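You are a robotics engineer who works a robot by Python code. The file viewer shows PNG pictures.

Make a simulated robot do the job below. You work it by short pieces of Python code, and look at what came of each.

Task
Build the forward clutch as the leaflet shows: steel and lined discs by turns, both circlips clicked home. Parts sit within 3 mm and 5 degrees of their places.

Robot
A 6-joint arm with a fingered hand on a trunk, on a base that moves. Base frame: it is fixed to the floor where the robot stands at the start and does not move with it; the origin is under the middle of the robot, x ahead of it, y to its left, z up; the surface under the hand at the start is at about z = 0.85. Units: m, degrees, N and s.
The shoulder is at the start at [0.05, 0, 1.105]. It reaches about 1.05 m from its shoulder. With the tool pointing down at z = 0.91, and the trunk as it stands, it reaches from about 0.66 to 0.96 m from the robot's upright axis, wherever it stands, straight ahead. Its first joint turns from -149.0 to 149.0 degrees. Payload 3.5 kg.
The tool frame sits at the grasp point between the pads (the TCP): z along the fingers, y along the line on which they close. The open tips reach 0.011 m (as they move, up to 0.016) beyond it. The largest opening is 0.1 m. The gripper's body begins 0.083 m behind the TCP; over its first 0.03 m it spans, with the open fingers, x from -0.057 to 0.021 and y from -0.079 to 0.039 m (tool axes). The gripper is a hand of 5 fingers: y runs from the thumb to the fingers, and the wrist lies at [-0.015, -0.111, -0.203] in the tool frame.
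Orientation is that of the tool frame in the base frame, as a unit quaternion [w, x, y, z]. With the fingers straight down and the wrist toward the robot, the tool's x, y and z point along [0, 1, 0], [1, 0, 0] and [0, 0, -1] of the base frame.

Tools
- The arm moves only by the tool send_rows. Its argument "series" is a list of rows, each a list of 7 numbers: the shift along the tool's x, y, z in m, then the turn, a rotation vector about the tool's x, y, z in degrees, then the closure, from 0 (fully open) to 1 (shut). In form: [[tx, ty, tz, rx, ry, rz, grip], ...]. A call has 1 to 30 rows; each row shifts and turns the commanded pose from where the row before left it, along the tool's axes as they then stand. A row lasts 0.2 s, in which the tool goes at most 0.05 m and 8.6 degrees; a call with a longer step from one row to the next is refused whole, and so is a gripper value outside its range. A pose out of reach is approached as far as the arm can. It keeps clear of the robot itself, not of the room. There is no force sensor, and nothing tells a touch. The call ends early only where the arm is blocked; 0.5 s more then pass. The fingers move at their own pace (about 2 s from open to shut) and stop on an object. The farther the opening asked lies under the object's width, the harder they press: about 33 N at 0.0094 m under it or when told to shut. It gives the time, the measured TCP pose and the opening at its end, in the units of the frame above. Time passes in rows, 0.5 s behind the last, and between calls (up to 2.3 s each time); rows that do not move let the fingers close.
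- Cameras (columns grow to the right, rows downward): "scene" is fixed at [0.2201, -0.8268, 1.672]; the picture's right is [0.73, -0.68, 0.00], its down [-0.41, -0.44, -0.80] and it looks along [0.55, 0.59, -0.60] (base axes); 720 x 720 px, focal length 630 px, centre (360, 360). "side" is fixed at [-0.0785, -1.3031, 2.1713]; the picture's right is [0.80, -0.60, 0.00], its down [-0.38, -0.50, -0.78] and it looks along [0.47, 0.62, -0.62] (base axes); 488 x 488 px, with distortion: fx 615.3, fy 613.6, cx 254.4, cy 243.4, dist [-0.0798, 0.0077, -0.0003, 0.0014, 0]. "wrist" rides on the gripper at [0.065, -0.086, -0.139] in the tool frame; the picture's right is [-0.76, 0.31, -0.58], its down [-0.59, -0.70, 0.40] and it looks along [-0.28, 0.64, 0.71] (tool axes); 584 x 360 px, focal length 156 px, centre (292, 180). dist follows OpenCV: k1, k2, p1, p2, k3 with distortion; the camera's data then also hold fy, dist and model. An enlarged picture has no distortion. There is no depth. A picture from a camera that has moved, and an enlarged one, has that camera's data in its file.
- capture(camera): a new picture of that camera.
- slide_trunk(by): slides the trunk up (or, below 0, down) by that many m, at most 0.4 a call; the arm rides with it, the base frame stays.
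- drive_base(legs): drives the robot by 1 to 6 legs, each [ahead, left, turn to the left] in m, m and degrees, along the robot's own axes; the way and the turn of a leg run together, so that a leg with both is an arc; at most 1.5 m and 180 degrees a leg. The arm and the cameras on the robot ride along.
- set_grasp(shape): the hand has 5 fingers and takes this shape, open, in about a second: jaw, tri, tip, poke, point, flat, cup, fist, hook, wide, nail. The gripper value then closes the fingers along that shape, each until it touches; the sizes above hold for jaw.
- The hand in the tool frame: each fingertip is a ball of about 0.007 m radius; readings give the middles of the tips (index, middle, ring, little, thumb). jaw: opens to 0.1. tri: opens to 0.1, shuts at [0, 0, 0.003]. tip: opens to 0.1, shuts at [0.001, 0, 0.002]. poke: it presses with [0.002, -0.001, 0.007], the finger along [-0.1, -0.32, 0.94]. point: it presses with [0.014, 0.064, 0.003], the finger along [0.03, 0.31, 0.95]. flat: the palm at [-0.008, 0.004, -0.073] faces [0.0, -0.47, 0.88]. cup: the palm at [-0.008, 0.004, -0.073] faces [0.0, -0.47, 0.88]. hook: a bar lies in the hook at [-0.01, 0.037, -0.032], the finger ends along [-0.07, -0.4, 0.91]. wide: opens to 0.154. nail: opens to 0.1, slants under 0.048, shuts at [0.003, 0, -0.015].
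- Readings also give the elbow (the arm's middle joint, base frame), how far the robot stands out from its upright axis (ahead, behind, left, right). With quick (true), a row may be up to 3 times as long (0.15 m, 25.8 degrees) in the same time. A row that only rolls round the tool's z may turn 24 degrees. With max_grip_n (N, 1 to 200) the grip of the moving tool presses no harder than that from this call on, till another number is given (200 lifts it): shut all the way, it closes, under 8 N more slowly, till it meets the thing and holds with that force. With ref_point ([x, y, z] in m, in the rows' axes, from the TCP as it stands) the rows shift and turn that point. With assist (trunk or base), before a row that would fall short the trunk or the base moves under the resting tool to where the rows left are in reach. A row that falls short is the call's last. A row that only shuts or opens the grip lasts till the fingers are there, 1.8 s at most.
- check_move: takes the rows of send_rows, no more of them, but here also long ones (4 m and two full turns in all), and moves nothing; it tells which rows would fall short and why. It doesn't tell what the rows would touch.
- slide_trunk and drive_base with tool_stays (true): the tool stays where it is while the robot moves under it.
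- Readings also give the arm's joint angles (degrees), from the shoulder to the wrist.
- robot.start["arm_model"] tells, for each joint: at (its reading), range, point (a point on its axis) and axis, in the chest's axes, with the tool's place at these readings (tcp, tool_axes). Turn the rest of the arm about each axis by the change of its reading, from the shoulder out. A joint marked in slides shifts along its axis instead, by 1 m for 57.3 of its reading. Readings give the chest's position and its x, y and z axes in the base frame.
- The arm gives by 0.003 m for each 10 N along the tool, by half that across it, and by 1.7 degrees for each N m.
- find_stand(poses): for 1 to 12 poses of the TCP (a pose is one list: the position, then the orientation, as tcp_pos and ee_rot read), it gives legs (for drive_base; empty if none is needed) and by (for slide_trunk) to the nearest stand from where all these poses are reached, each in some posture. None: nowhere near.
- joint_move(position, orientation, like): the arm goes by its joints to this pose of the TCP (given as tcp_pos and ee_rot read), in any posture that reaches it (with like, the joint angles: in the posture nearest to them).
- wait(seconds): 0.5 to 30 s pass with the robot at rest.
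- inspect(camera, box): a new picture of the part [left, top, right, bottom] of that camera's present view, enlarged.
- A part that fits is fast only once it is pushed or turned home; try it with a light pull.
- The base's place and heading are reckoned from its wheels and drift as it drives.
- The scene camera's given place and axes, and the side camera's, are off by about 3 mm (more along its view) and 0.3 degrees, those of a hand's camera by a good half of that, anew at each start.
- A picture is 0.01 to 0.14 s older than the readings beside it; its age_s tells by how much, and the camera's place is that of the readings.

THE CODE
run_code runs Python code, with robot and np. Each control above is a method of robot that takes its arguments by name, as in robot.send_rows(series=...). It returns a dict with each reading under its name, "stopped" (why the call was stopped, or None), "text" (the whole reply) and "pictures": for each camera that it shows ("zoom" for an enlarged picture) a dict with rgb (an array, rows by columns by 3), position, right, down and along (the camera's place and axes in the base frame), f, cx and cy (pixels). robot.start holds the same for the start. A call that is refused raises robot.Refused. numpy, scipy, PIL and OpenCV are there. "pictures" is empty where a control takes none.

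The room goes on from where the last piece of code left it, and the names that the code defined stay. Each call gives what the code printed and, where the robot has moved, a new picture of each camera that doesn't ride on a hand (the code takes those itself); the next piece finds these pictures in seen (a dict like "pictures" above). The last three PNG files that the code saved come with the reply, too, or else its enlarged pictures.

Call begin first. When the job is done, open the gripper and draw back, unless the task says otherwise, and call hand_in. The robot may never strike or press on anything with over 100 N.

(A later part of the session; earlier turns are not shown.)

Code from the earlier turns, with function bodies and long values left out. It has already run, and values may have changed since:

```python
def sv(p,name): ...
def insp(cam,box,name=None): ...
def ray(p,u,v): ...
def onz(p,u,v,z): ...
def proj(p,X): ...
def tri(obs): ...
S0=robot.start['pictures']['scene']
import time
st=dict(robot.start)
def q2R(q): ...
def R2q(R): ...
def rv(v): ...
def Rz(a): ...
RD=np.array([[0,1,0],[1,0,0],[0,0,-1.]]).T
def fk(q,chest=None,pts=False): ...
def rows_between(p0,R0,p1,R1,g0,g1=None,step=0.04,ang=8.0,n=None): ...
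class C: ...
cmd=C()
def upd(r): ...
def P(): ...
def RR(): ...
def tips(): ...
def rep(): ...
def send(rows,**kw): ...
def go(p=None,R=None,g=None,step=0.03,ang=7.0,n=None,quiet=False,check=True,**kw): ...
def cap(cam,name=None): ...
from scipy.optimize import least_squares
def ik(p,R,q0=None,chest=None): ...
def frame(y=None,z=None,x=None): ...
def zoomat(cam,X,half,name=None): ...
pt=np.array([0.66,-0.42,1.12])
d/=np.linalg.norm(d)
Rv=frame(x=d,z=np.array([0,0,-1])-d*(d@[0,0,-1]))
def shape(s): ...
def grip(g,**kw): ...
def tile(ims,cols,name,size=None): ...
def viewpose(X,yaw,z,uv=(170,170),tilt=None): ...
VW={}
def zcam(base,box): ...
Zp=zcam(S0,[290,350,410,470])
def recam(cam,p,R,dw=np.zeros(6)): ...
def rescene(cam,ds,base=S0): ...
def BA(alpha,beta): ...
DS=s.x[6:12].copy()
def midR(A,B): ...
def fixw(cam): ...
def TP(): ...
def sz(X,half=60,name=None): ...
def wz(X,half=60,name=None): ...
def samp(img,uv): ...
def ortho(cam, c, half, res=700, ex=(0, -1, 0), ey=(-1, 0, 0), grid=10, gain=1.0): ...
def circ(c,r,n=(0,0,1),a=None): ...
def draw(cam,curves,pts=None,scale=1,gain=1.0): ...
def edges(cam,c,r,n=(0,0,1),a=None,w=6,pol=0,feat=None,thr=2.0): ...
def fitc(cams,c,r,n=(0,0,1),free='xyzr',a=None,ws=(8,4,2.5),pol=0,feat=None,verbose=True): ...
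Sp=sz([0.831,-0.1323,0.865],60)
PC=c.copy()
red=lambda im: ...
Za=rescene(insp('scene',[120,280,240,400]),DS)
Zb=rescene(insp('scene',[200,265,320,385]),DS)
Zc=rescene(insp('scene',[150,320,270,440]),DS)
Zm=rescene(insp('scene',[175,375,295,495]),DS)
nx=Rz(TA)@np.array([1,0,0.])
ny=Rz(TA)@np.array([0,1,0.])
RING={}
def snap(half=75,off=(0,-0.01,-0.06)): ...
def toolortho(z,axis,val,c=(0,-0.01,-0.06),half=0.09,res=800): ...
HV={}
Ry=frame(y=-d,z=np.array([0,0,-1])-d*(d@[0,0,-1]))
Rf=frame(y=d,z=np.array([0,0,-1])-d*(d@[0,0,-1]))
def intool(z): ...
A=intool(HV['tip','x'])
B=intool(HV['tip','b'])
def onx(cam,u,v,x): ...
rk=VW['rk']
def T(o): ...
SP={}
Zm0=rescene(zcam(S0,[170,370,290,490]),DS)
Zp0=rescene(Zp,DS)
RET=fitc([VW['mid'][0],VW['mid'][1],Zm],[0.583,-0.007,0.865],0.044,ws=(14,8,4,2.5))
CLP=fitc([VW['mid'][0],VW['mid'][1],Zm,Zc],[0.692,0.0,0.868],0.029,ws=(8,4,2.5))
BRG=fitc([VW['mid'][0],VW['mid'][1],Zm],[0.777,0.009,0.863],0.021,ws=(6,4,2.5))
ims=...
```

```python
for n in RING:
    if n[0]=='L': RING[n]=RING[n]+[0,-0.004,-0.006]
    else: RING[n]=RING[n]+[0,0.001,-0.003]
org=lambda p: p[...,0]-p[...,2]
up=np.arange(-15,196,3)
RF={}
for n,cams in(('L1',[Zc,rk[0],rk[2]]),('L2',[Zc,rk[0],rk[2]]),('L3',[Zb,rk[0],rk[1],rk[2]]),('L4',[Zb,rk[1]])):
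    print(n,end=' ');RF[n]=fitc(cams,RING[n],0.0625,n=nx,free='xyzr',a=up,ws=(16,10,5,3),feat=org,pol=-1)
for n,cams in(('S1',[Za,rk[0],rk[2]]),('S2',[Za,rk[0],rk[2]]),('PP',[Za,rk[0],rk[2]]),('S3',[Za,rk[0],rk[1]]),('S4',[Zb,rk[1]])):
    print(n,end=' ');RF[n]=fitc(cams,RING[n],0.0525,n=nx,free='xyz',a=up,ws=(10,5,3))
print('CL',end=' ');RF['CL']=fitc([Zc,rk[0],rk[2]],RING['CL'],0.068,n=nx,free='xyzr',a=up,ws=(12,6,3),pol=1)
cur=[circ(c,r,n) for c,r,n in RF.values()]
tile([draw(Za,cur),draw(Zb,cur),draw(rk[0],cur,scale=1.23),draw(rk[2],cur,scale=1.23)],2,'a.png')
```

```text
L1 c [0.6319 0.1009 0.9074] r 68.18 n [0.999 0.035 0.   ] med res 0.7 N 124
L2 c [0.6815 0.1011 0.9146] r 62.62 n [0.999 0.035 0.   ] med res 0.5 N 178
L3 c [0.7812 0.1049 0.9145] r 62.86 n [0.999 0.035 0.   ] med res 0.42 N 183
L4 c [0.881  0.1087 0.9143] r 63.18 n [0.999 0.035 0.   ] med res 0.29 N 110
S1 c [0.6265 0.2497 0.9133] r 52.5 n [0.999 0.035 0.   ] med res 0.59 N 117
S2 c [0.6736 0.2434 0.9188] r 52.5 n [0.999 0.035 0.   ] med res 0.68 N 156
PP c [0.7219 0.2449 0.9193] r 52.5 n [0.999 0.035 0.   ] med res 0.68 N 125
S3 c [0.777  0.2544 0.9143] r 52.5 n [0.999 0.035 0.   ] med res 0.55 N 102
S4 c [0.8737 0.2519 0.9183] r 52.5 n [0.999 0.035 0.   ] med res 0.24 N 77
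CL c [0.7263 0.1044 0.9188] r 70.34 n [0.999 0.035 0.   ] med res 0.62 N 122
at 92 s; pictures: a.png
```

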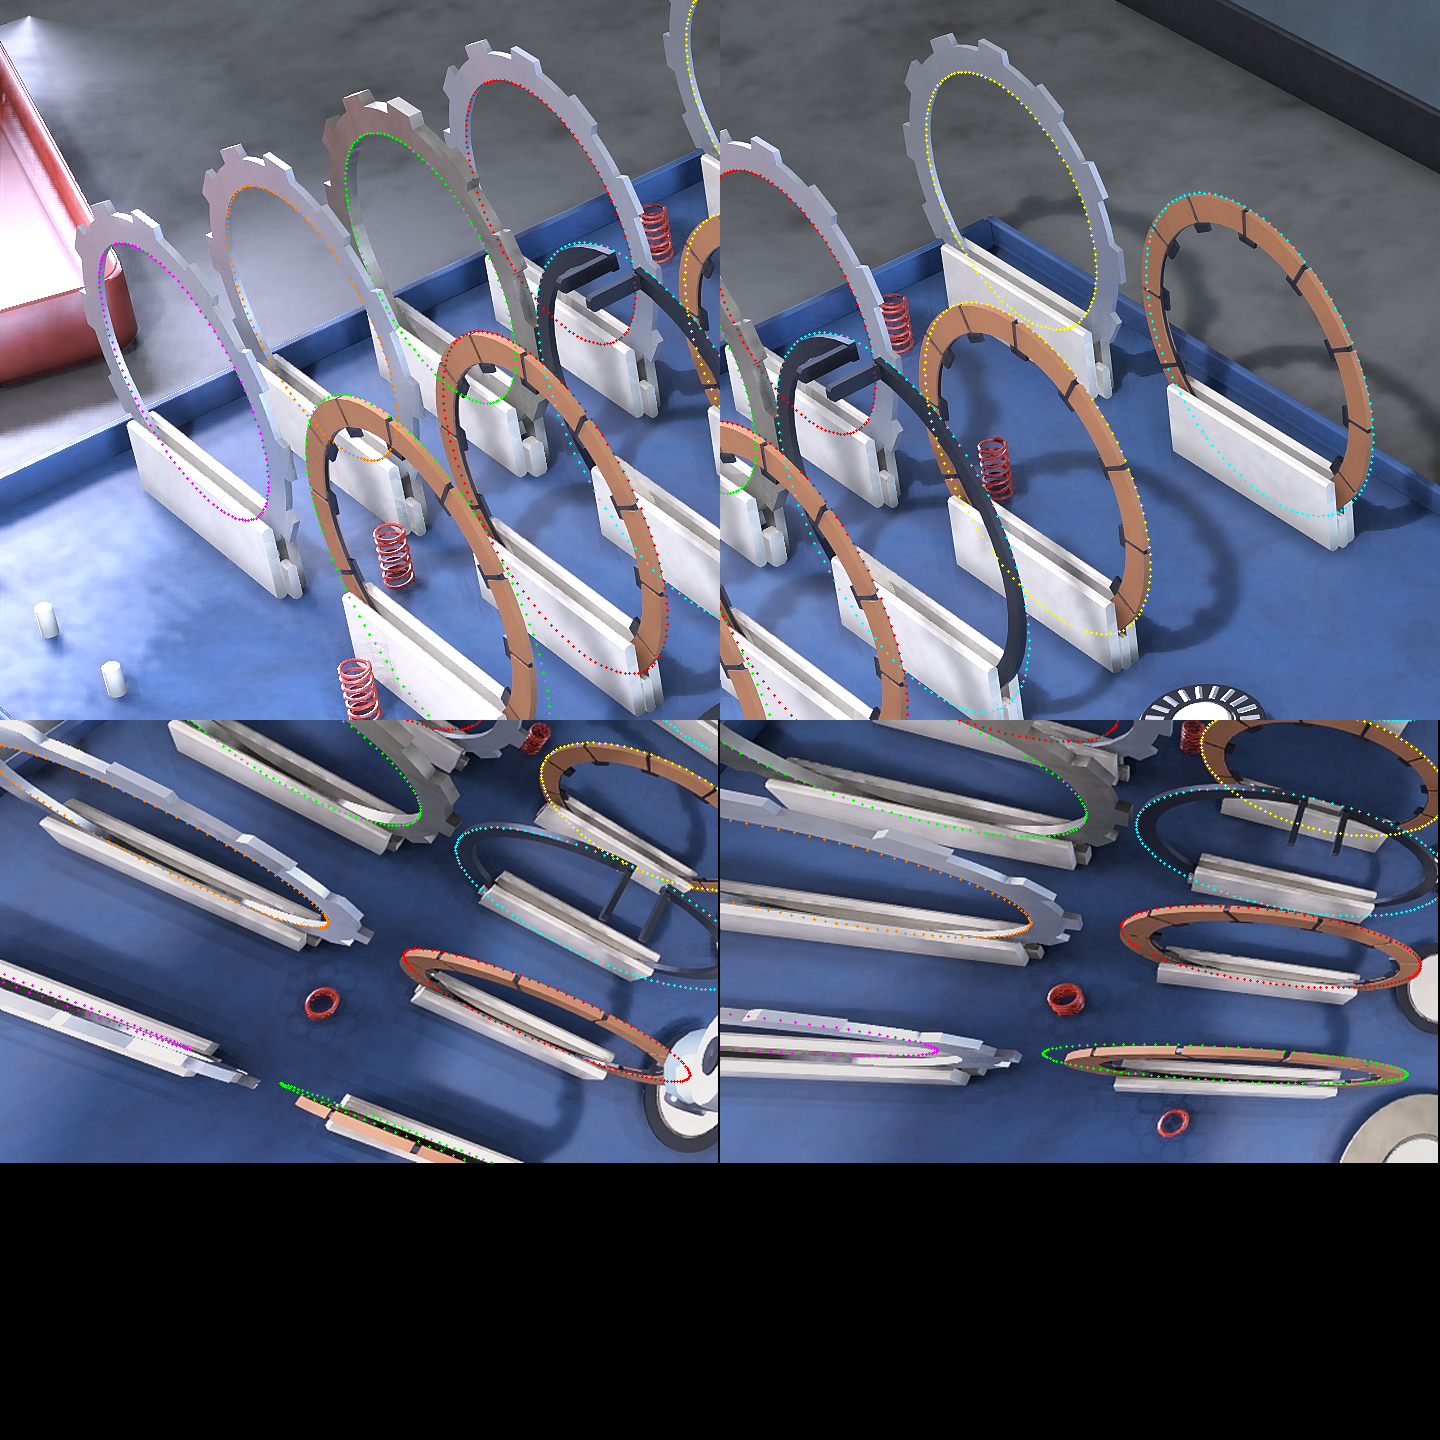

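```python
from scipy.spatial import cKDTree
RING={}
for n,k in(('L1',0),('L2',1),('CL',2),('L3',3),('L4',5)): RING[n]=np.array([0.630,0.0995,0.920 if n=='CL' else 0.9145])+nx*0.05*k
for n,k in(('S1',0),('S2',1),('PP',2),('S3',3),('S4',5)): RING[n]=np.array([0.625,0.2428,0.919])+nx*0.05*k
def seg(a,b,ra,rb,n=None):
    a=np.array(a,float);b=np.array(b,float);n=n or max(2,int(np.linalg.norm(a-b)/5)+1);t=np.linspace(0,1,n)[:,None]
    return np.c_[a+(b-a)*t,ra+(rb-ra)*t]
def chain(L): return np.vstack([seg(L[i][:3],L[i+1][:3],L[i][3],L[i+1][3]) for i in range(len(L)-1)])
def handmodel(gap=20,shape='tip'):
    h=gap/2+7;e=h-17
    th=chain([(-3,-25,-87,13),(0,-38-.15*e,-49,11),(0,-28-.65*e,-16-.1*max(e,0),9),(0,-h,3,7.3)])
    ix=chain([(10,33,-81,8.5),(5,24+.55*e,-33,8.5),(3,20+.75*e,-12,7),(1,h,3.5,7)])
    if shape=='tip':
        o=[chain([(-10,36,-79,9),(-11.5,33.5,-29.5,9),(-9,4.6,-30,7),(-8,-12,-32,7)]),chain([(-30.5,30.5,-79,9),(-30,26,-35,8.5),(-25,-1,-37,7),(-23,-17,-41,7)]),chain([(-49,21,-79.5,8),(-46,17,-44,8),(-37,-2,-48,6.5),(-33,-15,-48.5,6.5)])]
    else:
        ix=chain([(10,33,-81,8.5),(8,28+.55*e,-33,8.5),(7,22+.75*e,-12,7),(6.5,h,3.5,7)])
        o=[chain([(-10,36,-79,9),(-11,42+.4*e,-29.5,9),(-11,26+.75*e,-8,7),(-11,h,4,7)]),chain([(-30.5,30.5,-79,9),(-29,37+.4*e,-35,8.5),(-28,25+.75*e,-11,7),(-27,h,1,7)]),chain([(-49,21,-79.5,8),(-46,23+.4*e,-44,8),(-44,21+.75*e,-25,6.5),(-43,h+2,-12,6.5)])]
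    palm=[seg((10,30,-83),(0,-48,-113),12,17),seg((-49,19,-82),(-38,-35,-108),10,14),seg((-10,30,-83),(-12,-48,-113),12,22),seg((-30,26,-83),(-22,-48,-113),12,22)]
    wr=[seg((-15,-68,-144),(-15,-111,-203),36,55),seg((65,-86,-139),(30,-86,-155),18,10)]
    M=np.vstack([th,ix]+o+palm+wr)/1000;return M
def ringpts(n):
    c=RING[n];rs={'L':(49,53,57,62.5),'S':(52.5,57,62,67.5),'P':(52.5,57,62,67.5),'C':(61,65,69)}[n[0]];t=0.0028 if n=='PP' else 0.002
    X=np.vstack([circ(c+nx*s,r/1000,nx,np.arange(0,360,2)) for r in rs for s in(-t,t)])
    if n=='CL': X=np.vstack([X]+[c+[0,0,z]+ny*s-nx*k for s in(-.012,-.009,.009,.012) for z in (0.061,0.066) for k in np.arange(0,.03,.002)])
    return X
def holderpts(n):
    c=RING[n];return np.array([[*(c+nx*a+ny*b)[:2],z] for a in(-.0065,0,.0065) for b in np.arange(-.048,.0481,.003) for z in np.arange(.853,.8781,.005)])
def cyl(c,r,z0,z1): return np.vstack([circ([c[0],c[1],z],r,a=np.arange(0,360,max(1,min(30,0.15/r)))) for z in np.linspace(z0,z1,max(2,int((z1-z0)/0.003)+1))])
def disk(c,r0,r1,z): return np.vstack([circ([c[0],c[1],z],r,a=np.arange(0,360,max(1,min(30,0.15/r)))) for r in np.linspace(max(r0,1e-3),r1,max(2,int((r1-r0)/0.003)+1))])
def traytree(gone=(),skip=None,extra=()):
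    X=[ringpts(n) for n in RING if n not in gone]+[holderpts(n) for n in RING]+[cyl(SP[k],0.006,.853,.874) for k in SP if k!=skip]+list(extra)
    return cKDTree(np.vstack(X))
def clear(tree,M,p,R,floor=0.8525):
    X=p+M[:,:3]@R.T;dd,_=tree.query(X);return min((dd-M[:,3]).min(),(X[:,2]-M[:,3]-floor).min())
def search(k,gone=(),shape='tip',yaws=range(-150,151,10),tys=range(-40,41,10),txs=(-10,0,10),top=6):
    tr=traytree(gone,k);M=handmodel(19,shape);out=[]
    for yaw in yaws:
        for ty in tys:
            for tx in txs:
                R=Rz(yaw)@RD@rv([tx,0,0])@rv([0,ty,0]);p=np.array([*SP[k][:2],0.869])-R@[0,0,0.003]
                out.append((round(clear(tr,M,p,R)*1000,1),yaw,ty,tx))
    out.sort(key=lambda o:-o[0]+0.02*abs(o[2])+.05*abs(o[3]));return out[:top]
for k in(3,5,6,4): print(k,search(k))
for g in(('L1',),('S1',),('L1','L2'),('L1','S1')):
    for sh in('tip','jaw'): print(4,g,sh,search(4,g,sh))
```

```text
3 [(np.float64(4.4), -90, 10, 0), (np.float64(4.4), -90, 20, 0), (np.float64(5.3), 90, -40, -10), (np.float64(4.4), -90, 30, 0), (np.float64(4.5), -90, 10, -10), (np.float64(4.6), 90, -40, 0)]
5 [(np.float64(6.2), 90, 0, 0), (np.float64(6.3), 100, 0, -10), (np.float64(6.1), 90, 0, 10), (np.float64(4.2), 100, 0, 0), (np.float64(4.1), 80, 0, 0), (np.float64(4.2), 100, 0, 10)]
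6 [(np.float64(8.3), 140, -40, 0), (np.float64(6.2), -80, 0, 0), (np.float64(6.1), -80, 0, 10), (np.float64(6.1), -70, 0, 10), (np.float64(5.9), -90, 0, 10), (np.float64(5.6), -110, 0, -10)]
4 [(np.float64(-4.7), -110, 40, -10), (np.float64(-6.3), -80, 40, 0), (np.float64(-6.2), -80, 40, 10), (np.float64(-6.3), -120, 40, 10), (np.float64(-7.1), -10, 40, 0), (np.float64(-7.4), -100, 30, 0)]
4 ('L1',) tip [(np.float64(-2.7), -90, 30, 0), (np.float64(-2.8), -100, 30, 0), (np.float64(-3.3), -20, 40, -10), (np.float64(-4.1), -90, 30, -10), (np.float64(-4.8), -80, 30, 0), (np.float64(-4.6), -80, 40, 0)]
4 ('L1',) jaw [(np.float64(-3.2), -110, 40, -10), (np.float64(-3.2), -100, 40, -10), (np.float64(-4.2), -100, 30, 0), (np.float64(-5.0), -100, 0, 10), (np.float64(-5.0), -90, 30, 0), (np.float64(-4.6), -90, 30, -10)]
4 ('S1',) tip [(np.float64(-1.6), -120, 40, -10), (np.float64(-2.5), -120, 30, -10), (np.float64(-2.8), 120, -20, 10), (np.float64(-2.5), 40, -40, -10), (np.float64(-3.1), -120, 40, 0), (np.float64(-3.5), -60, 0, -10)]
4 ('S1',) jaw [(np.float64(-3.3), -120, 40, -10), (np.float64(-3.7), -120, 30, -10), (np.float64(-4.5), -70, 0, -10), (np.float64(-4.4), 110, -20, 10), (np.float64(-4.6), 130, -20, 10), (np.float64(-5.2), 100, -40, 0)]
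4 ('L1', 'L2') tip [(np.float64(3.7), 0, 30, -10), (np.float64(3.6), -10, 30, -10), (np.float64(2.1), 10, 30, -10), (np.float64(1.1), 0, 20, 0), (np.float64(1.4), 0, 20, 10), (np.float64(0.8), 10, 30, 0)]
4 ('L1', 'L2') jaw [(np.float64(-3.3), -70, 0, 10), (np.float64(-3.3), -60, 0, 10), (np.float64(-3.8), -50, 0, 10), (np.float64(-3.2), -110, 40, -10), (np.float64(-3.2), -100, 40, -10), (np.float64(-4.0), 90, 0, -10)]
4 ('L1', 'S1') tip [(np.float64(7.3), -80, 10, 0), (np.float64(6.4), -90, 10, 0), (np.float64(6.6), -80, 20, 0), (np.float64(6.4), -90, 20, 0), (np.float64(6.3), -90, 10, -10), (np.float64(6.3), -90, 10, 10)]
4 ('L1', 'S1') jaw [(np.float64(2.3), -100, 10, -10), (np.float64(1.3), -100, 20, -10), (np.float64(0.8), -90, 10, -10), (np.float64(0.8), -110, 30, -10), (np.float64(0.5), 120, -40, 0), (np.float64(-0.2), -110, 20, 0)]
at 92 s; pictures: none, as the robot has not moved
```

```python
from scipy.optimize import minimize
def opt(k,gone=(),shape='tip',N=4000,gap=17,xy=None):
    tr=traytree(gone,k);M=handmodel(gap,shape);rng=np.random.default_rng(0)
    lo=np.array([-180,-80,-25,0.864]);hi=np.array([180,80,25,0.872]);xy=SP[k][:2] if xy is None else xy
    def f(x):
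        x=np.clip(x,lo,hi);R=Rz(x[0])@RD@rv([x[2],0,0])@rv([0,x[1],0]);p=np.array([*xy,x[3]])-R@[0,0,0.003];return -clear(tr,M,p,R)*1000
    X=lo+(hi-lo)*rng.random((N,4));v=np.array([f(x) for x in X]);res=[]
    for i in np.argsort(v)[:8]:
        s=minimize(f,X[i],method='Nelder-Mead',options=dict(maxfev=200,initial_simplex=X[i]+np.vstack([np.zeros(4),np.diag([6,6,6,.002])])));res.append((round(float(-s.fun),1),np.clip(s.x,lo,hi).round(3).tolist()))
    return sorted(res,reverse=True)[:4]
t0=time.time()
for g in((),('L1',),('S1',)): print(g,opt(4,g,N=2500),time.time()-t0)
```

```text
() [(-1.1, [54.022, -56.762, 16.504, 0.869]), (-1.5, [53.349, -54.941, 13.549, 0.864]), (-3.8, [121.312, -70.991, 24.669, 0.864]), (-3.9, [135.196, -66.328, 16.897, 0.867])] 3.747856855392456
('L1',) [(3.7, [137.162, -76.872, 25.0, 0.872]), (3.7, [137.014, -76.849, 25.0, 0.872]), (2.0, [-21.13, 34.27, -25.0, 0.872]), (2.0, [-21.13, 34.27, -25.0, 0.872])] 7.144747018814087
('S1',) [(2.2, [119.96, -56.912, 0.103, 0.867]), (1.9, [34.669, -47.383, -25.0, 0.87]), (1.8, [54.349, -56.59, -12.888, 0.868]), (1.7, [115.198, -55.548, -5.27, 0.872])] 10.617928743362427
at 92 s; pictures: none, as the robot has not moved
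```

```python
go([0.66,-0.40,1.06],Rz(-45)@RD)
ims=[];ims2=[]
ims.append(wz(P(),70))
shape('tri')
for g in(0.3,0.46,0.8):
    grip(g);print(g,st['finger_gap'],np.round(np.array(st['fingertips'])*1000,1).tolist());ims.append(wz(P(),70));ims2.append(snap(65,(0,0,-0.04)))
tile(ims,2,'a.png');tile(ims2,3,'b.png',560)
```

```text
t 93.4 tcp [ 0.6601 -0.401   1.0609] err mm [ 0.1 -1.   0.9] rot err [-0.08 -0.41  0.18] gap 0.0203 q [32.7, 104.5, 0.0, 9.0, -7.7, -68.0, 12.8] trunk [-0.6, 0.11] stop None
0.3 0.0691 [[8.3, 41.5, 3.7], [-8.3, 41.8, 3.3], [-23.1, -16.5, -41.1], [-34.3, -16.1, -48.0], [0.0, -42.8, 3.7]]
0.46 0.0538 [[7.6, 32.6, 3.7], [-8.8, 34.6, 4.2], [-24.7, -17.2, -41.0], [-33.2, -15.1, -48.9], [0.2, -34.6, 3.2]]
0.8 0.0205 [[7.6, 17.0, 3.8], [-8.7, 16.2, 4.3], [-24.7, -17.2, -41.0], [-33.2, -15.1, -48.9], [0.9, -18.0, 3.1]]
at 99 s; pictures: scene, side, a.png, b.png
```

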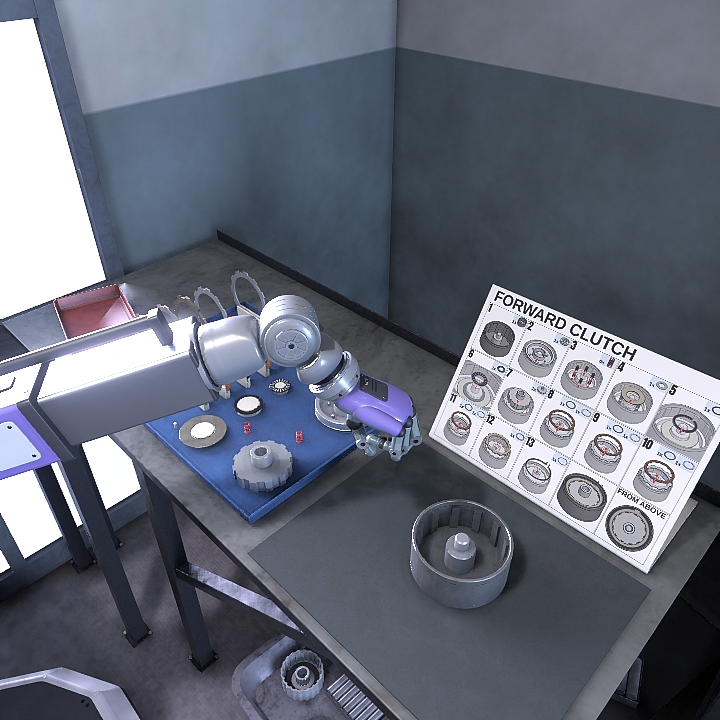

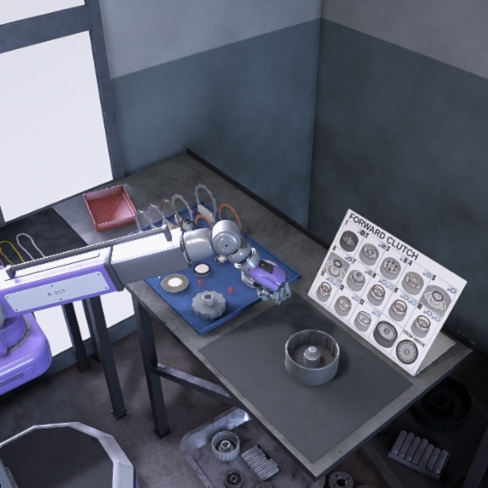

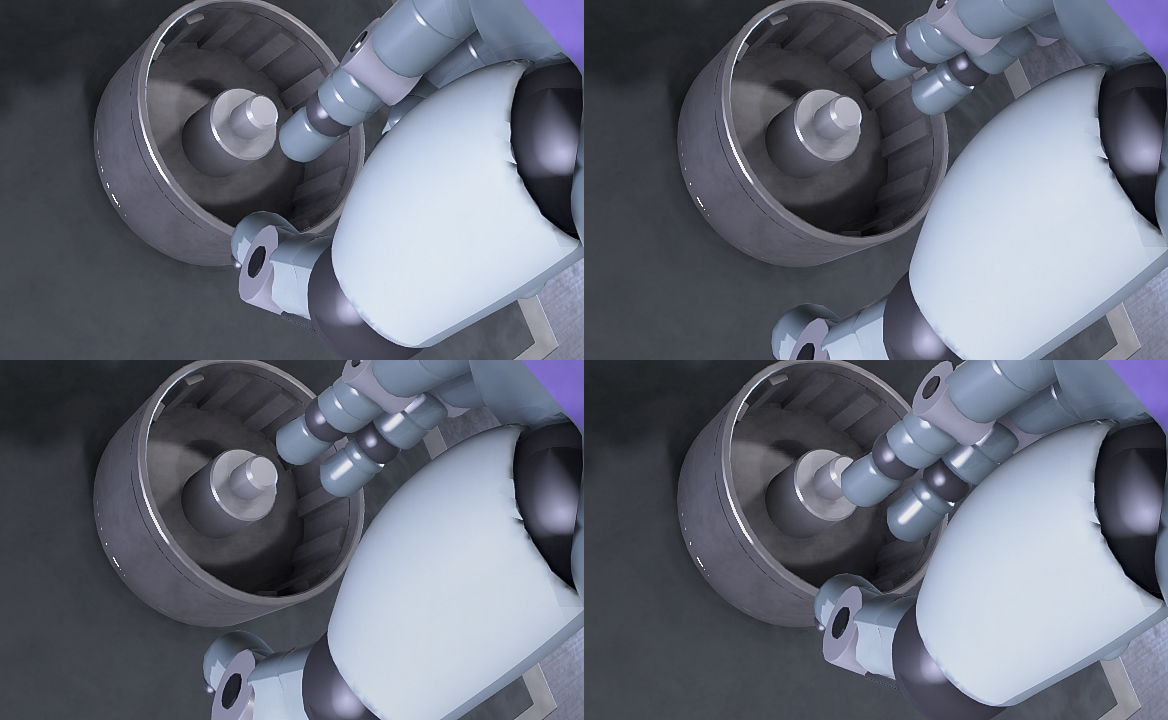

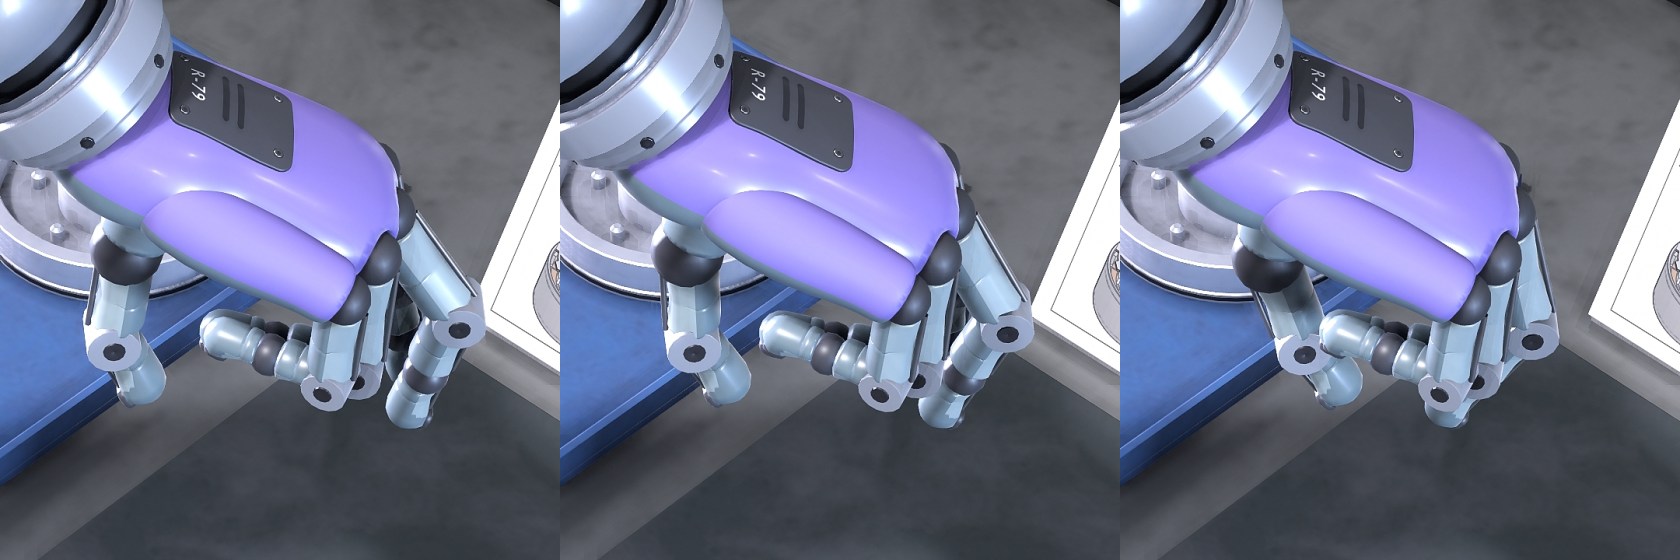

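```python
DC=np.array([0.7185,-0.5066,0.917])
def pol(r,a,z,c=None):
    c=DC if c is None else c
    return np.array([c[0]+r*np.cos(np.radians(a)),c[1]+r*np.sin(np.radians(a)),z])
def drumpts():
    X=[cyl(DC,.0685,.86,.917),cyl(DC,.073,.853,.917),disk(DC,.0685,.073,.917),cyl(DC,.0215,.86,.898),disk(DC,.01,.0215,.898),cyl(DC,.01,.898,.918),disk(DC,0,.01,.918)]
    X+=[np.array([pol(r,17+30*k+a,z) for k in range(12) for a in(-5,-2.5,0,2.5,5) for r in(.0635,.066) for z in np.arange(.88,.9071,.003)])]
    return np.vstack(X)
DP=drumpts()
PP_=np.vstack([disk(DC,.054,.0625,.880),cyl(DC,.054,.864,.88),cyl(DC,.027,.864,.8835)])
M=handmodel(18)
for pa in range(0,360,30):
    tr=cKDTree(np.vstack([DP,PP_]+[cyl(pol(.037,pa+60*k,0),.006,.864,.886) for k in range(1,6)]));out=[]
    for yaw in range(-120,31,10):
        for ty in (-20,-10,0,10,20):
            R=Rz(yaw)@RD@rv([0,ty,0]);p=pol(.037,pa,0.8835)-R@[0,0,.003]
            cl=clear(tr,M,p,R)*1000
            if cl>1:
                q,m,c=ik(p,R,[40,92,0,15,0,-60,0])
                if m.min()>0.3 and q[5]>-100: out.append((round(float(cl),1),yaw,ty))
    print(pa,sorted([o for o in out if o[2]==0],reverse=True)[:5],'|',sorted(out,reverse=True)[:3])
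```

```text
0 [] | []
30 [] | [(4.0, -60, -10), (3.4, -50, -10)]
60 [] | [(4.0, -30, -10), (3.4, -20, -10)]
90 [] | [(4.0, 0, -10), (3.4, 10, -10)]
120 [] | [(4.0, 30, -10)]
150 [] | [(2.5, -110, -10)]
180 [] | [(4.6, -90, -20), (2.4, -80, -10), (1.5, -80, -20)]
210 [] | [(4.6, -60, -20), (3.3, -70, -20), (2.4, -50, -10)]
240 [] | [(4.6, -30, -20), (3.2, -40, -20), (2.5, -20, -10)]
270 [] | [(4.6, 0, -20), (3.2, -10, -20), (2.4, 10, -10)]
300 [] | [(4.6, 30, -20), (3.2, 20, -20)]
330 [] | []
at 99 s; pictures: none, as the robot has not moved
```

```python
def pegsearch(pa,others=range(1,6),top=4):
    tr=cKDTree(np.vstack([DP,PP_]+[cyl(pol(.037,pa+60*k,0),.006,.864,.886) for k in others]));out=[]
    for yaw in range(-140,41,5):
        for ty in (-30,-25,-20,-15,-10,-5):
            R=Rz(yaw)@RD@rv([0,ty,0]);p=pol(.037,pa,0.8835)-R@[0,0,.003]
            cl=clear(tr,M,p,R)*1000
            if cl>2:
                q,m,c=ik(p,R,[40,92,0,15,0,-60,0])
                out.append((round(float(cl),1),yaw,ty,round(float(q[3]),1),int(q[5]),int(q[6])))
    ok=[o for o in out if o[3]<18.7 and o[4]>-105]
    return sorted(ok,reverse=True)[:top] if ok else ('NO',sorted(out,key=lambda o:o[3])[:top])
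for pa in (285,300,315,330,345,0,15,30,105,120,135,150,165): print(pa,pegsearch(pa))
```

```text
285 [(4.7, 10, -20, 15.6, -52, -66), (4.6, 15, -20, 15.9, -54, -73), (4.4, 15, -15, 16.8, -59, -71), (4.1, 10, -25, 14.9, -48, -67)]
300 [(4.7, 25, -20, 16.9, -60, -84), (4.6, 30, -20, 17.3, -63, -89), (4.3, 30, -15, 18.3, -67, -86), (4.2, 25, -25, 16.0, -55, -86)]
315 [(4.7, 40, -20, 18.4, -69, -98), (4.1, 40, -25, 17.4, -64, -102), (3.2, 40, -30, 16.5, -60, -105), (3.2, 35, -20, 17.9, -66, -93)]
330 ('NO', [(2.0, -105, -5, 20.8, -84, 75), (2.7, -110, -5, 21.3, -87, 80), (2.0, -105, -10, 21.8, -88, 73), (2.4, -115, -5, 21.9, -90, 84)])
345 ('NO', [(2.0, -90, -5, 19.2, -75, 63), (2.7, -95, -5, 19.7, -78, 68), (2.0, -90, -10, 20.1, -79, 61), (2.4, -100, -5, 20.2, -81, 72)])
0 [(2.7, -80, -5, 18.0, -69, 54), (2.4, -85, -5, 18.5, -72, 59), (2.1, -75, -5, 17.6, -66, 49), (2.0, -75, -10, 18.3, -70, 48)]
15 [(3.8, -70, -10, 17.5, -67, 44), (3.1, -75, -10, 18.0, -70, 49), (2.8, -65, -10, 17.1, -64, 39), (2.7, -65, -5, 16.5, -61, 39)]
30 [(4.7, -55, -10, 15.9, -59, 28), (4.0, -60, -10, 16.3, -62, 34), (3.4, -50, -10, 15.6, -57, 22), (2.7, -50, -5, 15.3, -55, 21)]
105 [(3.8, 20, -10, 14.5, -64, -72), (3.1, 15, -10, 14.1, -62, -67), (2.8, 25, -10, 14.9, -67, -77), (2.7, 25, -5, 15.9, -71, -75)]
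120 [(4.7, 35, -10, 15.7, -74, -87), (4.0, 30, -10, 15.2, -71, -82), (3.4, 40, -10, 16.2, -77, -91), (2.7, 40, -5, 17.3, -81, -88)]
135 ('NO', [(2.5, -125, -10, 19.9, -100, 89), (2.3, -125, -15, 20.9, -104, 86), (3.6, -130, -15, 21.4, -107, 90), (4.3, -135, -15, 21.9, -109, 94)])
150 [(2.5, -110, -10, 18.1, -91, 77)]
165 [(4.3, -105, -15, 18.6, -91, 70), (3.6, -100, -15, 18.0, -88, 66), (2.4, -95, -10, 16.5, -81, 64), (2.3, -95, -15, 17.4, -85, 62)]
at 99 s; pictures: none, as the robot has not moved
```

```python
BIAS=np.array([0,-0.0008,0.0009])
def gt(p=None,R=None,g=None,**kw):
    return go(None if p is None else np.asarray(p,float)-BIAS,R,g,**kw)
def up(dz,**kw): return go(cmd.p+[0,0,dz],**kw)
Rp=Rz(-28)@RD
grip(0.34)
gt([PC[0],PC[1],1.0],Rp); gt([PC[0],PC[1],0.90],Rp); gt([PC[0],PC[1],0.8745],Rp,step=0.008)
a=sz([PC[0],PC[1],0.88],60); b=wz(P(),80)
print(tips())
tile([a,draw(b,[],scale=1.5)],2,'a.png')
```

```text
t 103.2 tcp [ 0.8304 -0.1325  1.0023] err mm [-0.6 -0.9  3.2] rot err [ 0.06 -0.1   0.16] gap 0.0649 q [7.9, 98.5, 0.0, 11.9, -13.1, -63.6, 22.2] trunk [-0.6, 0.11] stop None
t 104.5 tcp [ 0.8326 -0.134   0.9008] err mm [ 1.6 -2.4  1.7] rot err [ 0.06 -0.1   0.16] gap 0.0649 q [8.1, 90.0, 0.0, 11.6, -14.2, -55.3, 24.3] trunk [-0.6, 0.11] stop None
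t 105.6 tcp [ 0.8318 -0.1334  0.8762] err mm [ 0.8 -1.8  2.6] rot err [ 0.06 -0.1   0.16] gap 0.0649 q [8.0, 87.9, 0.0, 11.6, -14.7, -53.3, 25.0] trunk [-0.6, 0.11] stop None
[[ 0.8717 -0.1435  0.8717]
 [ 0.8629 -0.1598  0.8722]
 [ 0.805  -0.1473  0.9171]
 [ 0.8029 -0.1558  0.925 ]
 [ 0.7965 -0.1145  0.8732]]
at 106 s; pictures: scene, side, a.png
```

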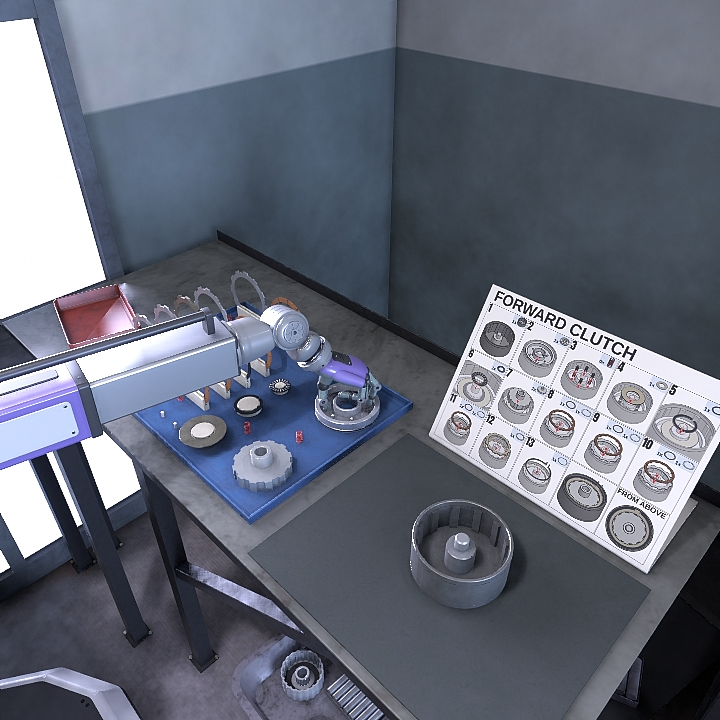

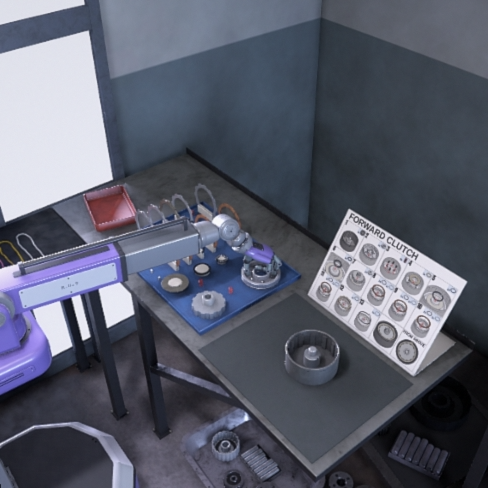

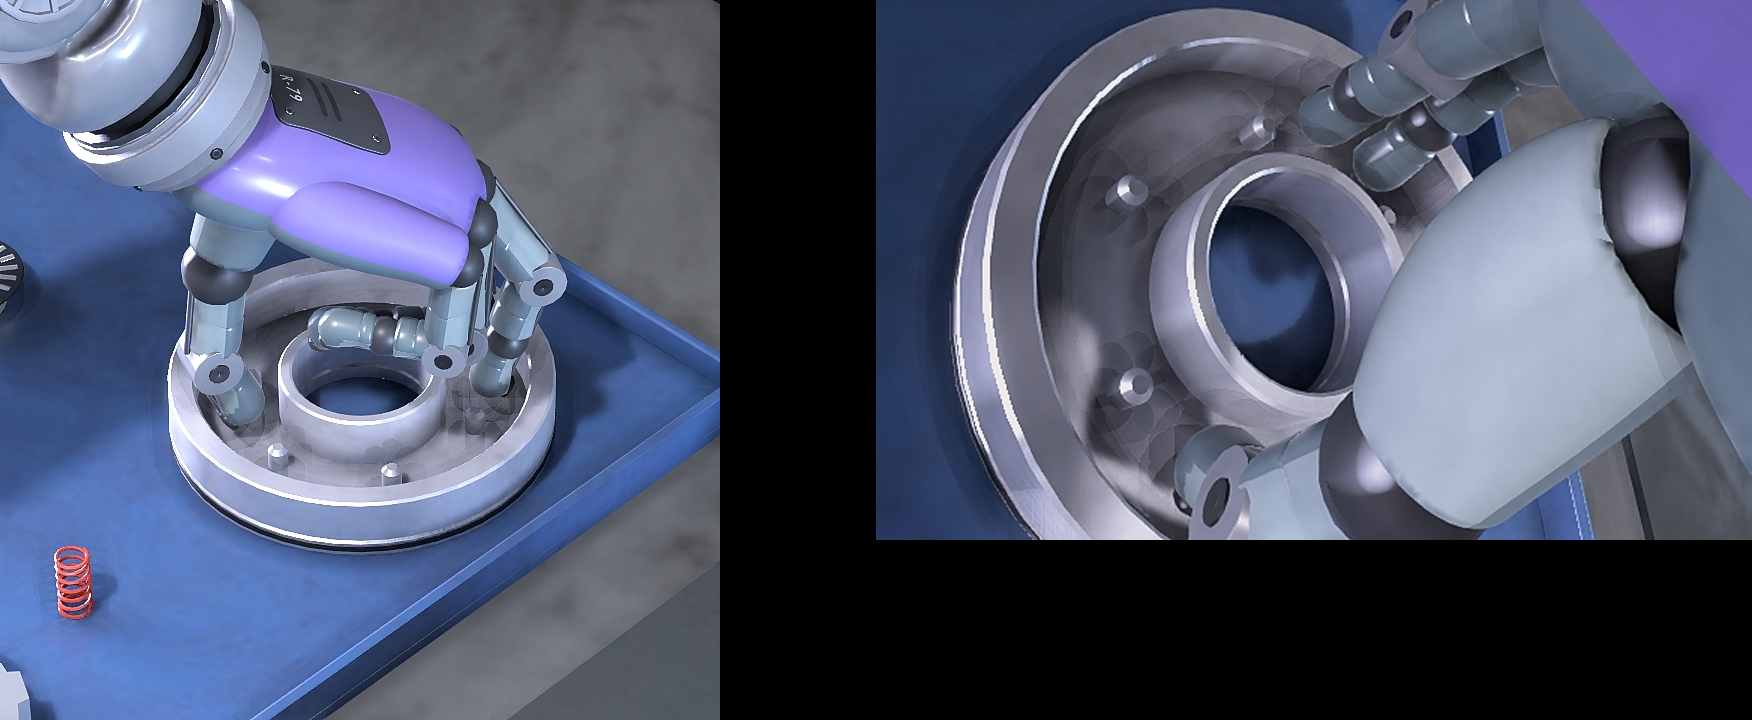

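```python
fitc([b],PC,0.0625,free='xyz',a=np.arange(0,80,2),ws=(6,3));fitc([b],[PC[0],PC[1],0.876],0.022,free='xyz',ws=(8,3));fitc([Sp]+VW['pis'],[PC[0],PC[1],0.876],0.0225,free='zr',ws=(6,3))
up(-0.002,quiet=True)
grip(0.42,max_grip_n=25); grip(0.62); rep(); print(np.array(st['fingertips'])*1000)
up(0.03,step=0.008)
a=sz([PC[0],PC[1],0.90],60); b=wz(P(),80)
tile([a,draw(b,[],scale=1.5)],2,'a.png')
```

```text
c [ 0.8309 -0.133   0.8725] r 62.5 n [0. 0. 1.] med res 0.12 N 39
c [ 0.8294 -0.1305  0.8786] r 22.0 n [0. 0. 1.] med res 0.13 N 95
c [ 0.831  -0.1324  0.8758] r 22.52 n [0. 0. 1.] med res 0.46 N 591
t 108.4 tcp [ 0.8309 -0.1329  0.8744] err mm [-0.1 -1.3  2.8] rot err [ 0.06 -0.1   0.16] gap 0.0438 q [8.0, 87.7, 0.0, 11.5, -14.7, -53.2, 25.2] trunk [-0.6, 0.11] stop None
[[  8.   29.5   3.9]
 [ -8.2  29.7   3.3]
 [-22.9 -19.1 -47.9]
 [-32.7 -18.6 -57.5]
 [  0.7 -30.3   2.7]]
t 109.8 tcp [ 0.8315 -0.1321  0.9039] err mm [ 0.5 -0.5  2.3] rot err [ 0.06 -0.1   0.16] gap 0.0431 q [7.9, 90.3, 0.0, 11.5, -14.3, -55.7, 24.4] trunk [-0.6, 0.11] stop None
at 110 s; pictures: scene, side, a.png
```

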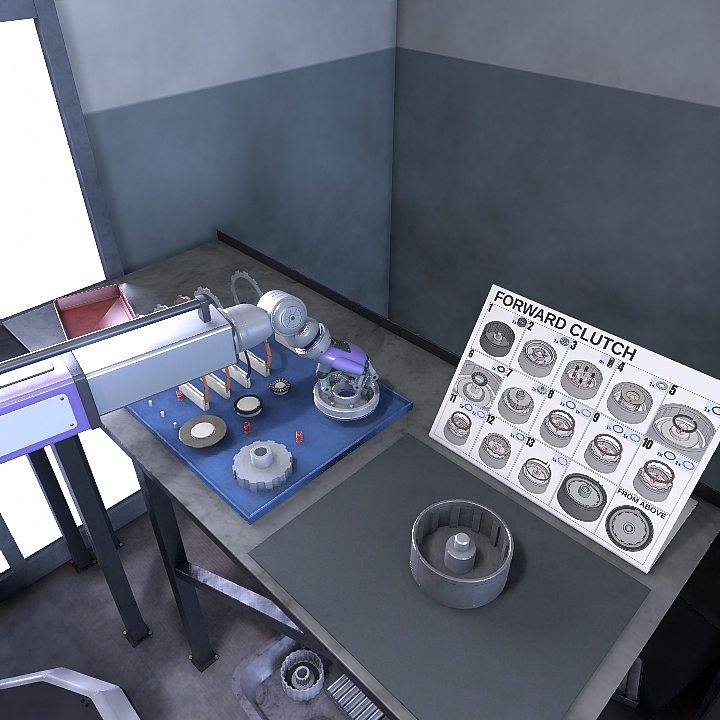

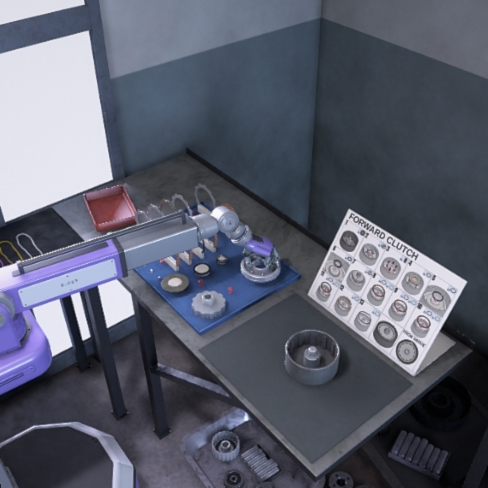

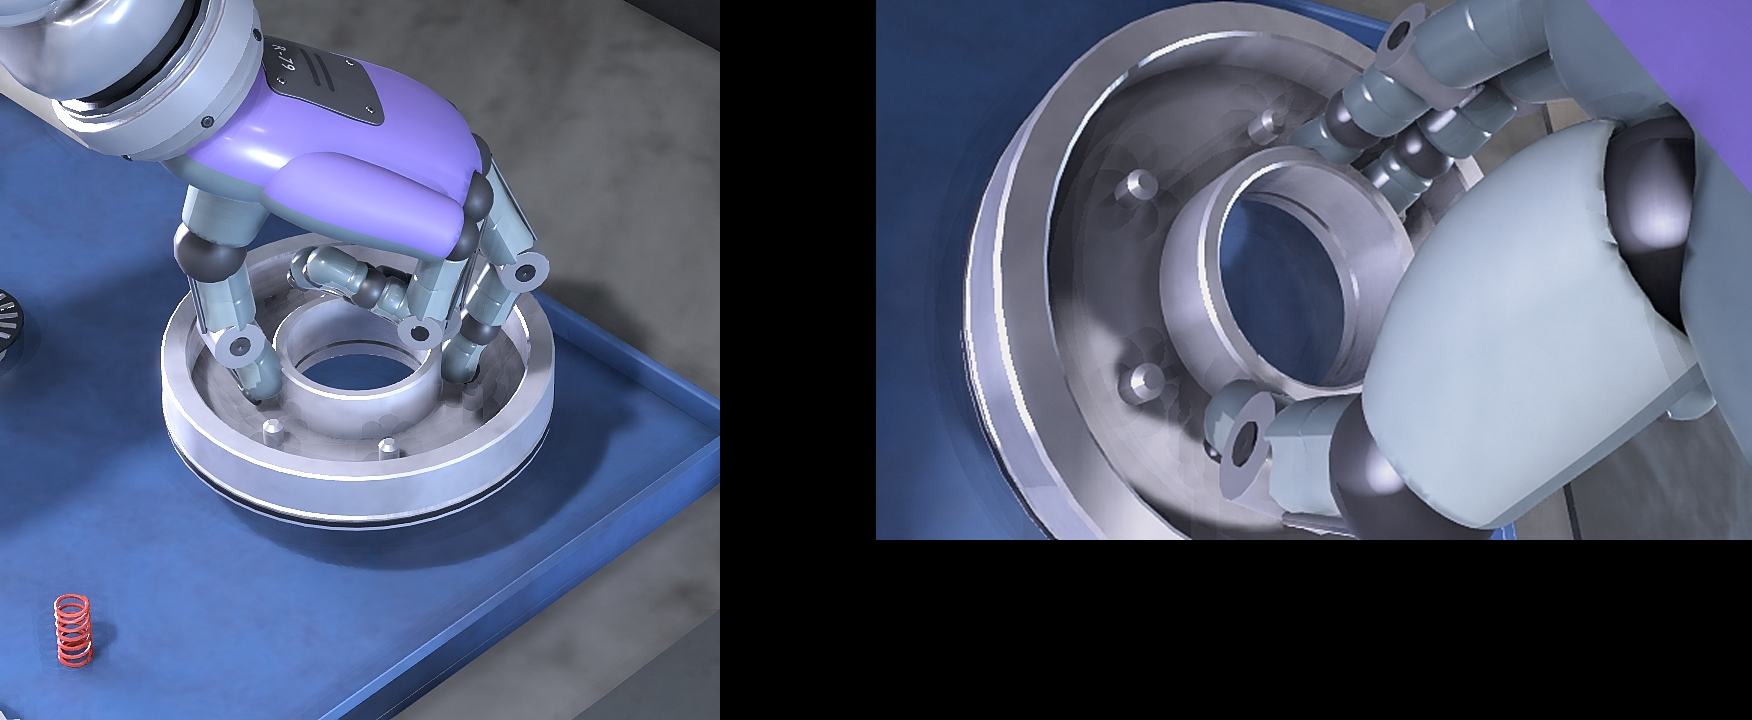

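```python
up(0.07,quiet=True)
Rp2=Rz(-30)@RD
gt([DC[0],DC[1],0.975],Rp2,step=0.025); gt([DC[0],DC[1],0.948],Rp2,step=0.01)
def fitmulti(cams,c,n,circles,free='xyzab',ws=(8,4,2.5),verbose=True,arcs=None):
    # circles: list of (radius, height along n, polarity)
    c=np.array(c,float);n=np.array(n,float)
    for w in ws:
        E=[(k,r,h,edges(k,c+n*h,r,n,None if arcs is None else arcs[i][j],w,pl)) for i,k in enumerate(cams) for j,(r,h,pl) in enumerate(circles) if arcs is None or arcs[i][j] is None or len(arcs[i][j])]
        e1=np.cross(n,[0,1,0] if abs(n[1])<.9 else [1,0,0]);e1/=np.linalg.norm(e1);e2=np.cross(n,e1)
        def un(x):
            d=dict(zip(free,x));nn=n+e1*d.get('a',0)/60+e2*d.get('b',0)/60
            return c+np.array([d.get(k,0) for k in'xyz'])/1000,nn/np.linalg.norm(nn)
        def f(x):
            cc,nn=un(x);return np.concatenate([((proj(k,circ(cc+nn*h,r,nn,e[2]))-e[0])*e[1]).sum(1) for k,r,h,e in E])
        s=least_squares(f,np.zeros(len(free)),loss='cauchy',f_scale=max(w/6,.5));c,n=un(s.x)
    if verbose: print('c',c.round(4),'n',n.round(4),'med res',np.median(np.abs(s.fun)).round(2),'N',len(s.fun))
    return c,n
def pistonpose(name='a.png'):
    p,R=TP();a=sz(p-[0,0,.01],66);b=wz(p+R@[0.02,0,0],90)
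    CI=[(0.0625,0,0),(0.0545,0,0),(0.0225,0.0022,0)]
    c,n=fitmulti([a,b],p+[0,0,0.0],[0,0,1],CI,ws=(14,8,4,2.5))
    fitmulti([a],c,n,CI,free='xyab',ws=(3,2));fitmulti([b],c,n,CI,ws=(3,2))
    print('tcp',p,'bottom centre-DC',((c-n*0.0215)-DC)*1000)
    cur=[circ(c+n*h,r,n) for r,h,_ in CI]+[circ(DC,0.0728)]
    tile([draw(a,cur),draw(b,cur,scale=1.5)],2,name);return c,n
c,n=pistonpose()
```

```text
t 115.1 tcp [ 0.7197 -0.5071  0.9747] err mm [ 1.2 -1.3  0.6] rot err [0.1  0.06 0.26] gap 0.043 q [39.5, 95.8, 0.0, 14.6, 6.8, -59.3, -11.3] trunk [-0.6, 0.11] stop None
t 116.1 tcp [ 0.7203 -0.5068  0.9492] err mm [ 1.8 -1.   2.1] rot err [0.1  0.06 0.26] gap 0.0426 q [39.4, 93.8, 0.0, 14.5, 6.9, -57.3, -11.5] trunk [-0.6, 0.11] stop None
c [ 0.7193 -0.507   0.9488] n [0.0158 0.0028 0.9999] med res 0.65 N 483
c [ 0.7195 -0.5069  0.9488] n [0.0086 0.0031 1.    ] med res 0.3 N 279
c [ 0.7192 -0.5069  0.9477] n [-0.0023 -0.0019  1.    ] med res 0.22 N 207
tcp [ 0.7194 -0.5063  0.9482] bottom centre-DC [ 0.4963 -0.4194 10.2671]
at 116 s; pictures: scene, side, a.png
```

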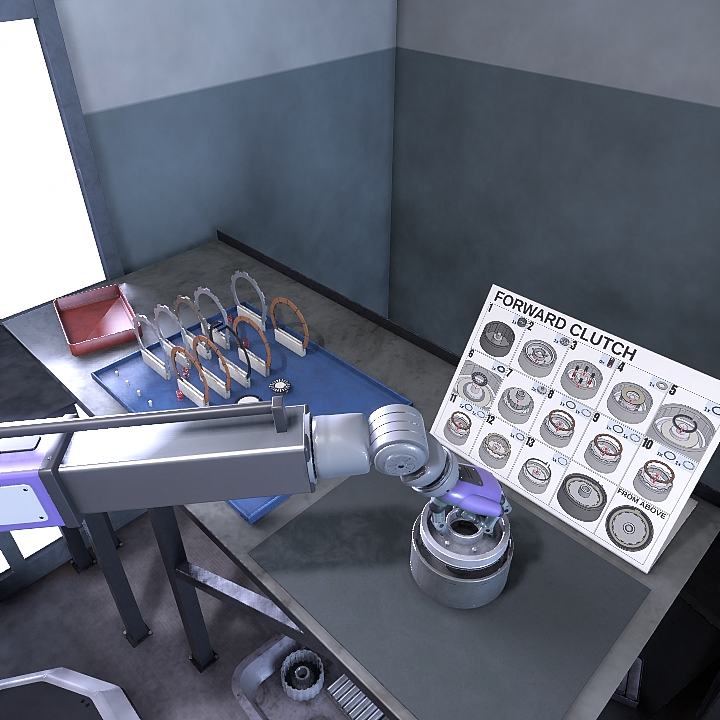

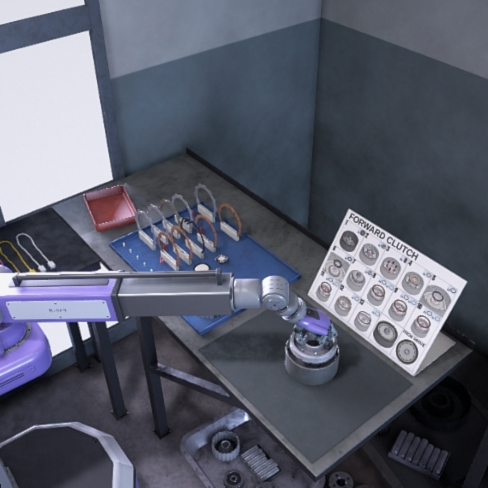

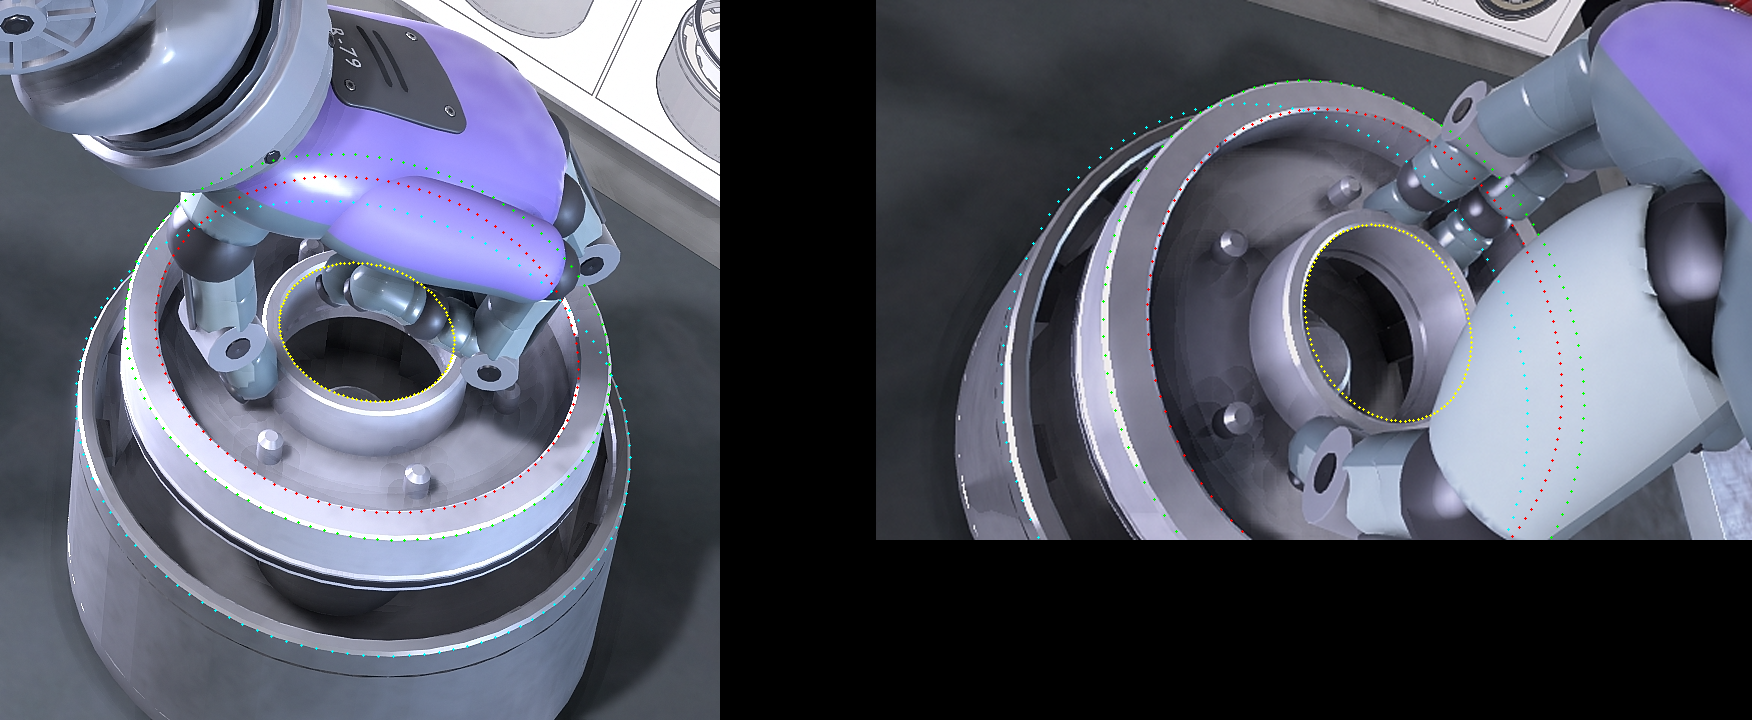

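```python
go(cmd.p+[-0.0006,0.0004,-0.026],step=0.005)
c,n=pistonpose('a.png')
go(cmd.p+[0,0,-0.012],step=0.003)
c,n=pistonpose('b.png')
```

```text
t 117.7 tcp [ 0.7182 -0.5068  0.9248] err mm [ 0.3 -1.4  3.7] rot err [0.1  0.06 0.26] gap 0.0434 q [39.5, 91.8, 0.0, 14.3, 7.1, -55.3, -11.9] trunk [-0.6, 0.11] stop None
c [ 0.718  -0.5063  0.9231] n [0.0072 0.0048 1.    ] med res 0.58 N 510
c [ 0.7181 -0.5063  0.9231] n [0.0061 0.0045 1.    ] med res 0.31 N 261
c [ 0.718  -0.5063  0.9227] n [-0.0026  0.0014  1.    ] med res 0.25 N 202
tcp [ 0.7181 -0.5061  0.923 ] bottom centre-DC [ -0.6191   0.2069 -15.3866]
t 118.9 tcp [ 0.7176 -0.5074  0.9133] err mm [-0.3 -2.   4.2] rot err [0.1  0.06 0.26] gap 0.0434 q [39.5, 90.9, 0.0, 14.3, 7.2, -54.4, -12.1] trunk [-0.6, 0.11] stop None
c [ 0.718  -0.507   0.9106] n [0.0072 0.0216 0.9997] med res 0.76 N 498
c [ 0.7181 -0.5069  0.9106] n [0.0062 0.0112 0.9999] med res 0.39 N 258
c [ 0.7179 -0.5069  0.9104] n [-0.0037  0.0106  0.9999] med res 0.31 N 210
tcp [ 0.7178 -0.5064  0.9112] bottom centre-DC [ -0.6775  -0.8719 -27.8511]
at 119 s; pictures: scene, side, a.png, b.png
```

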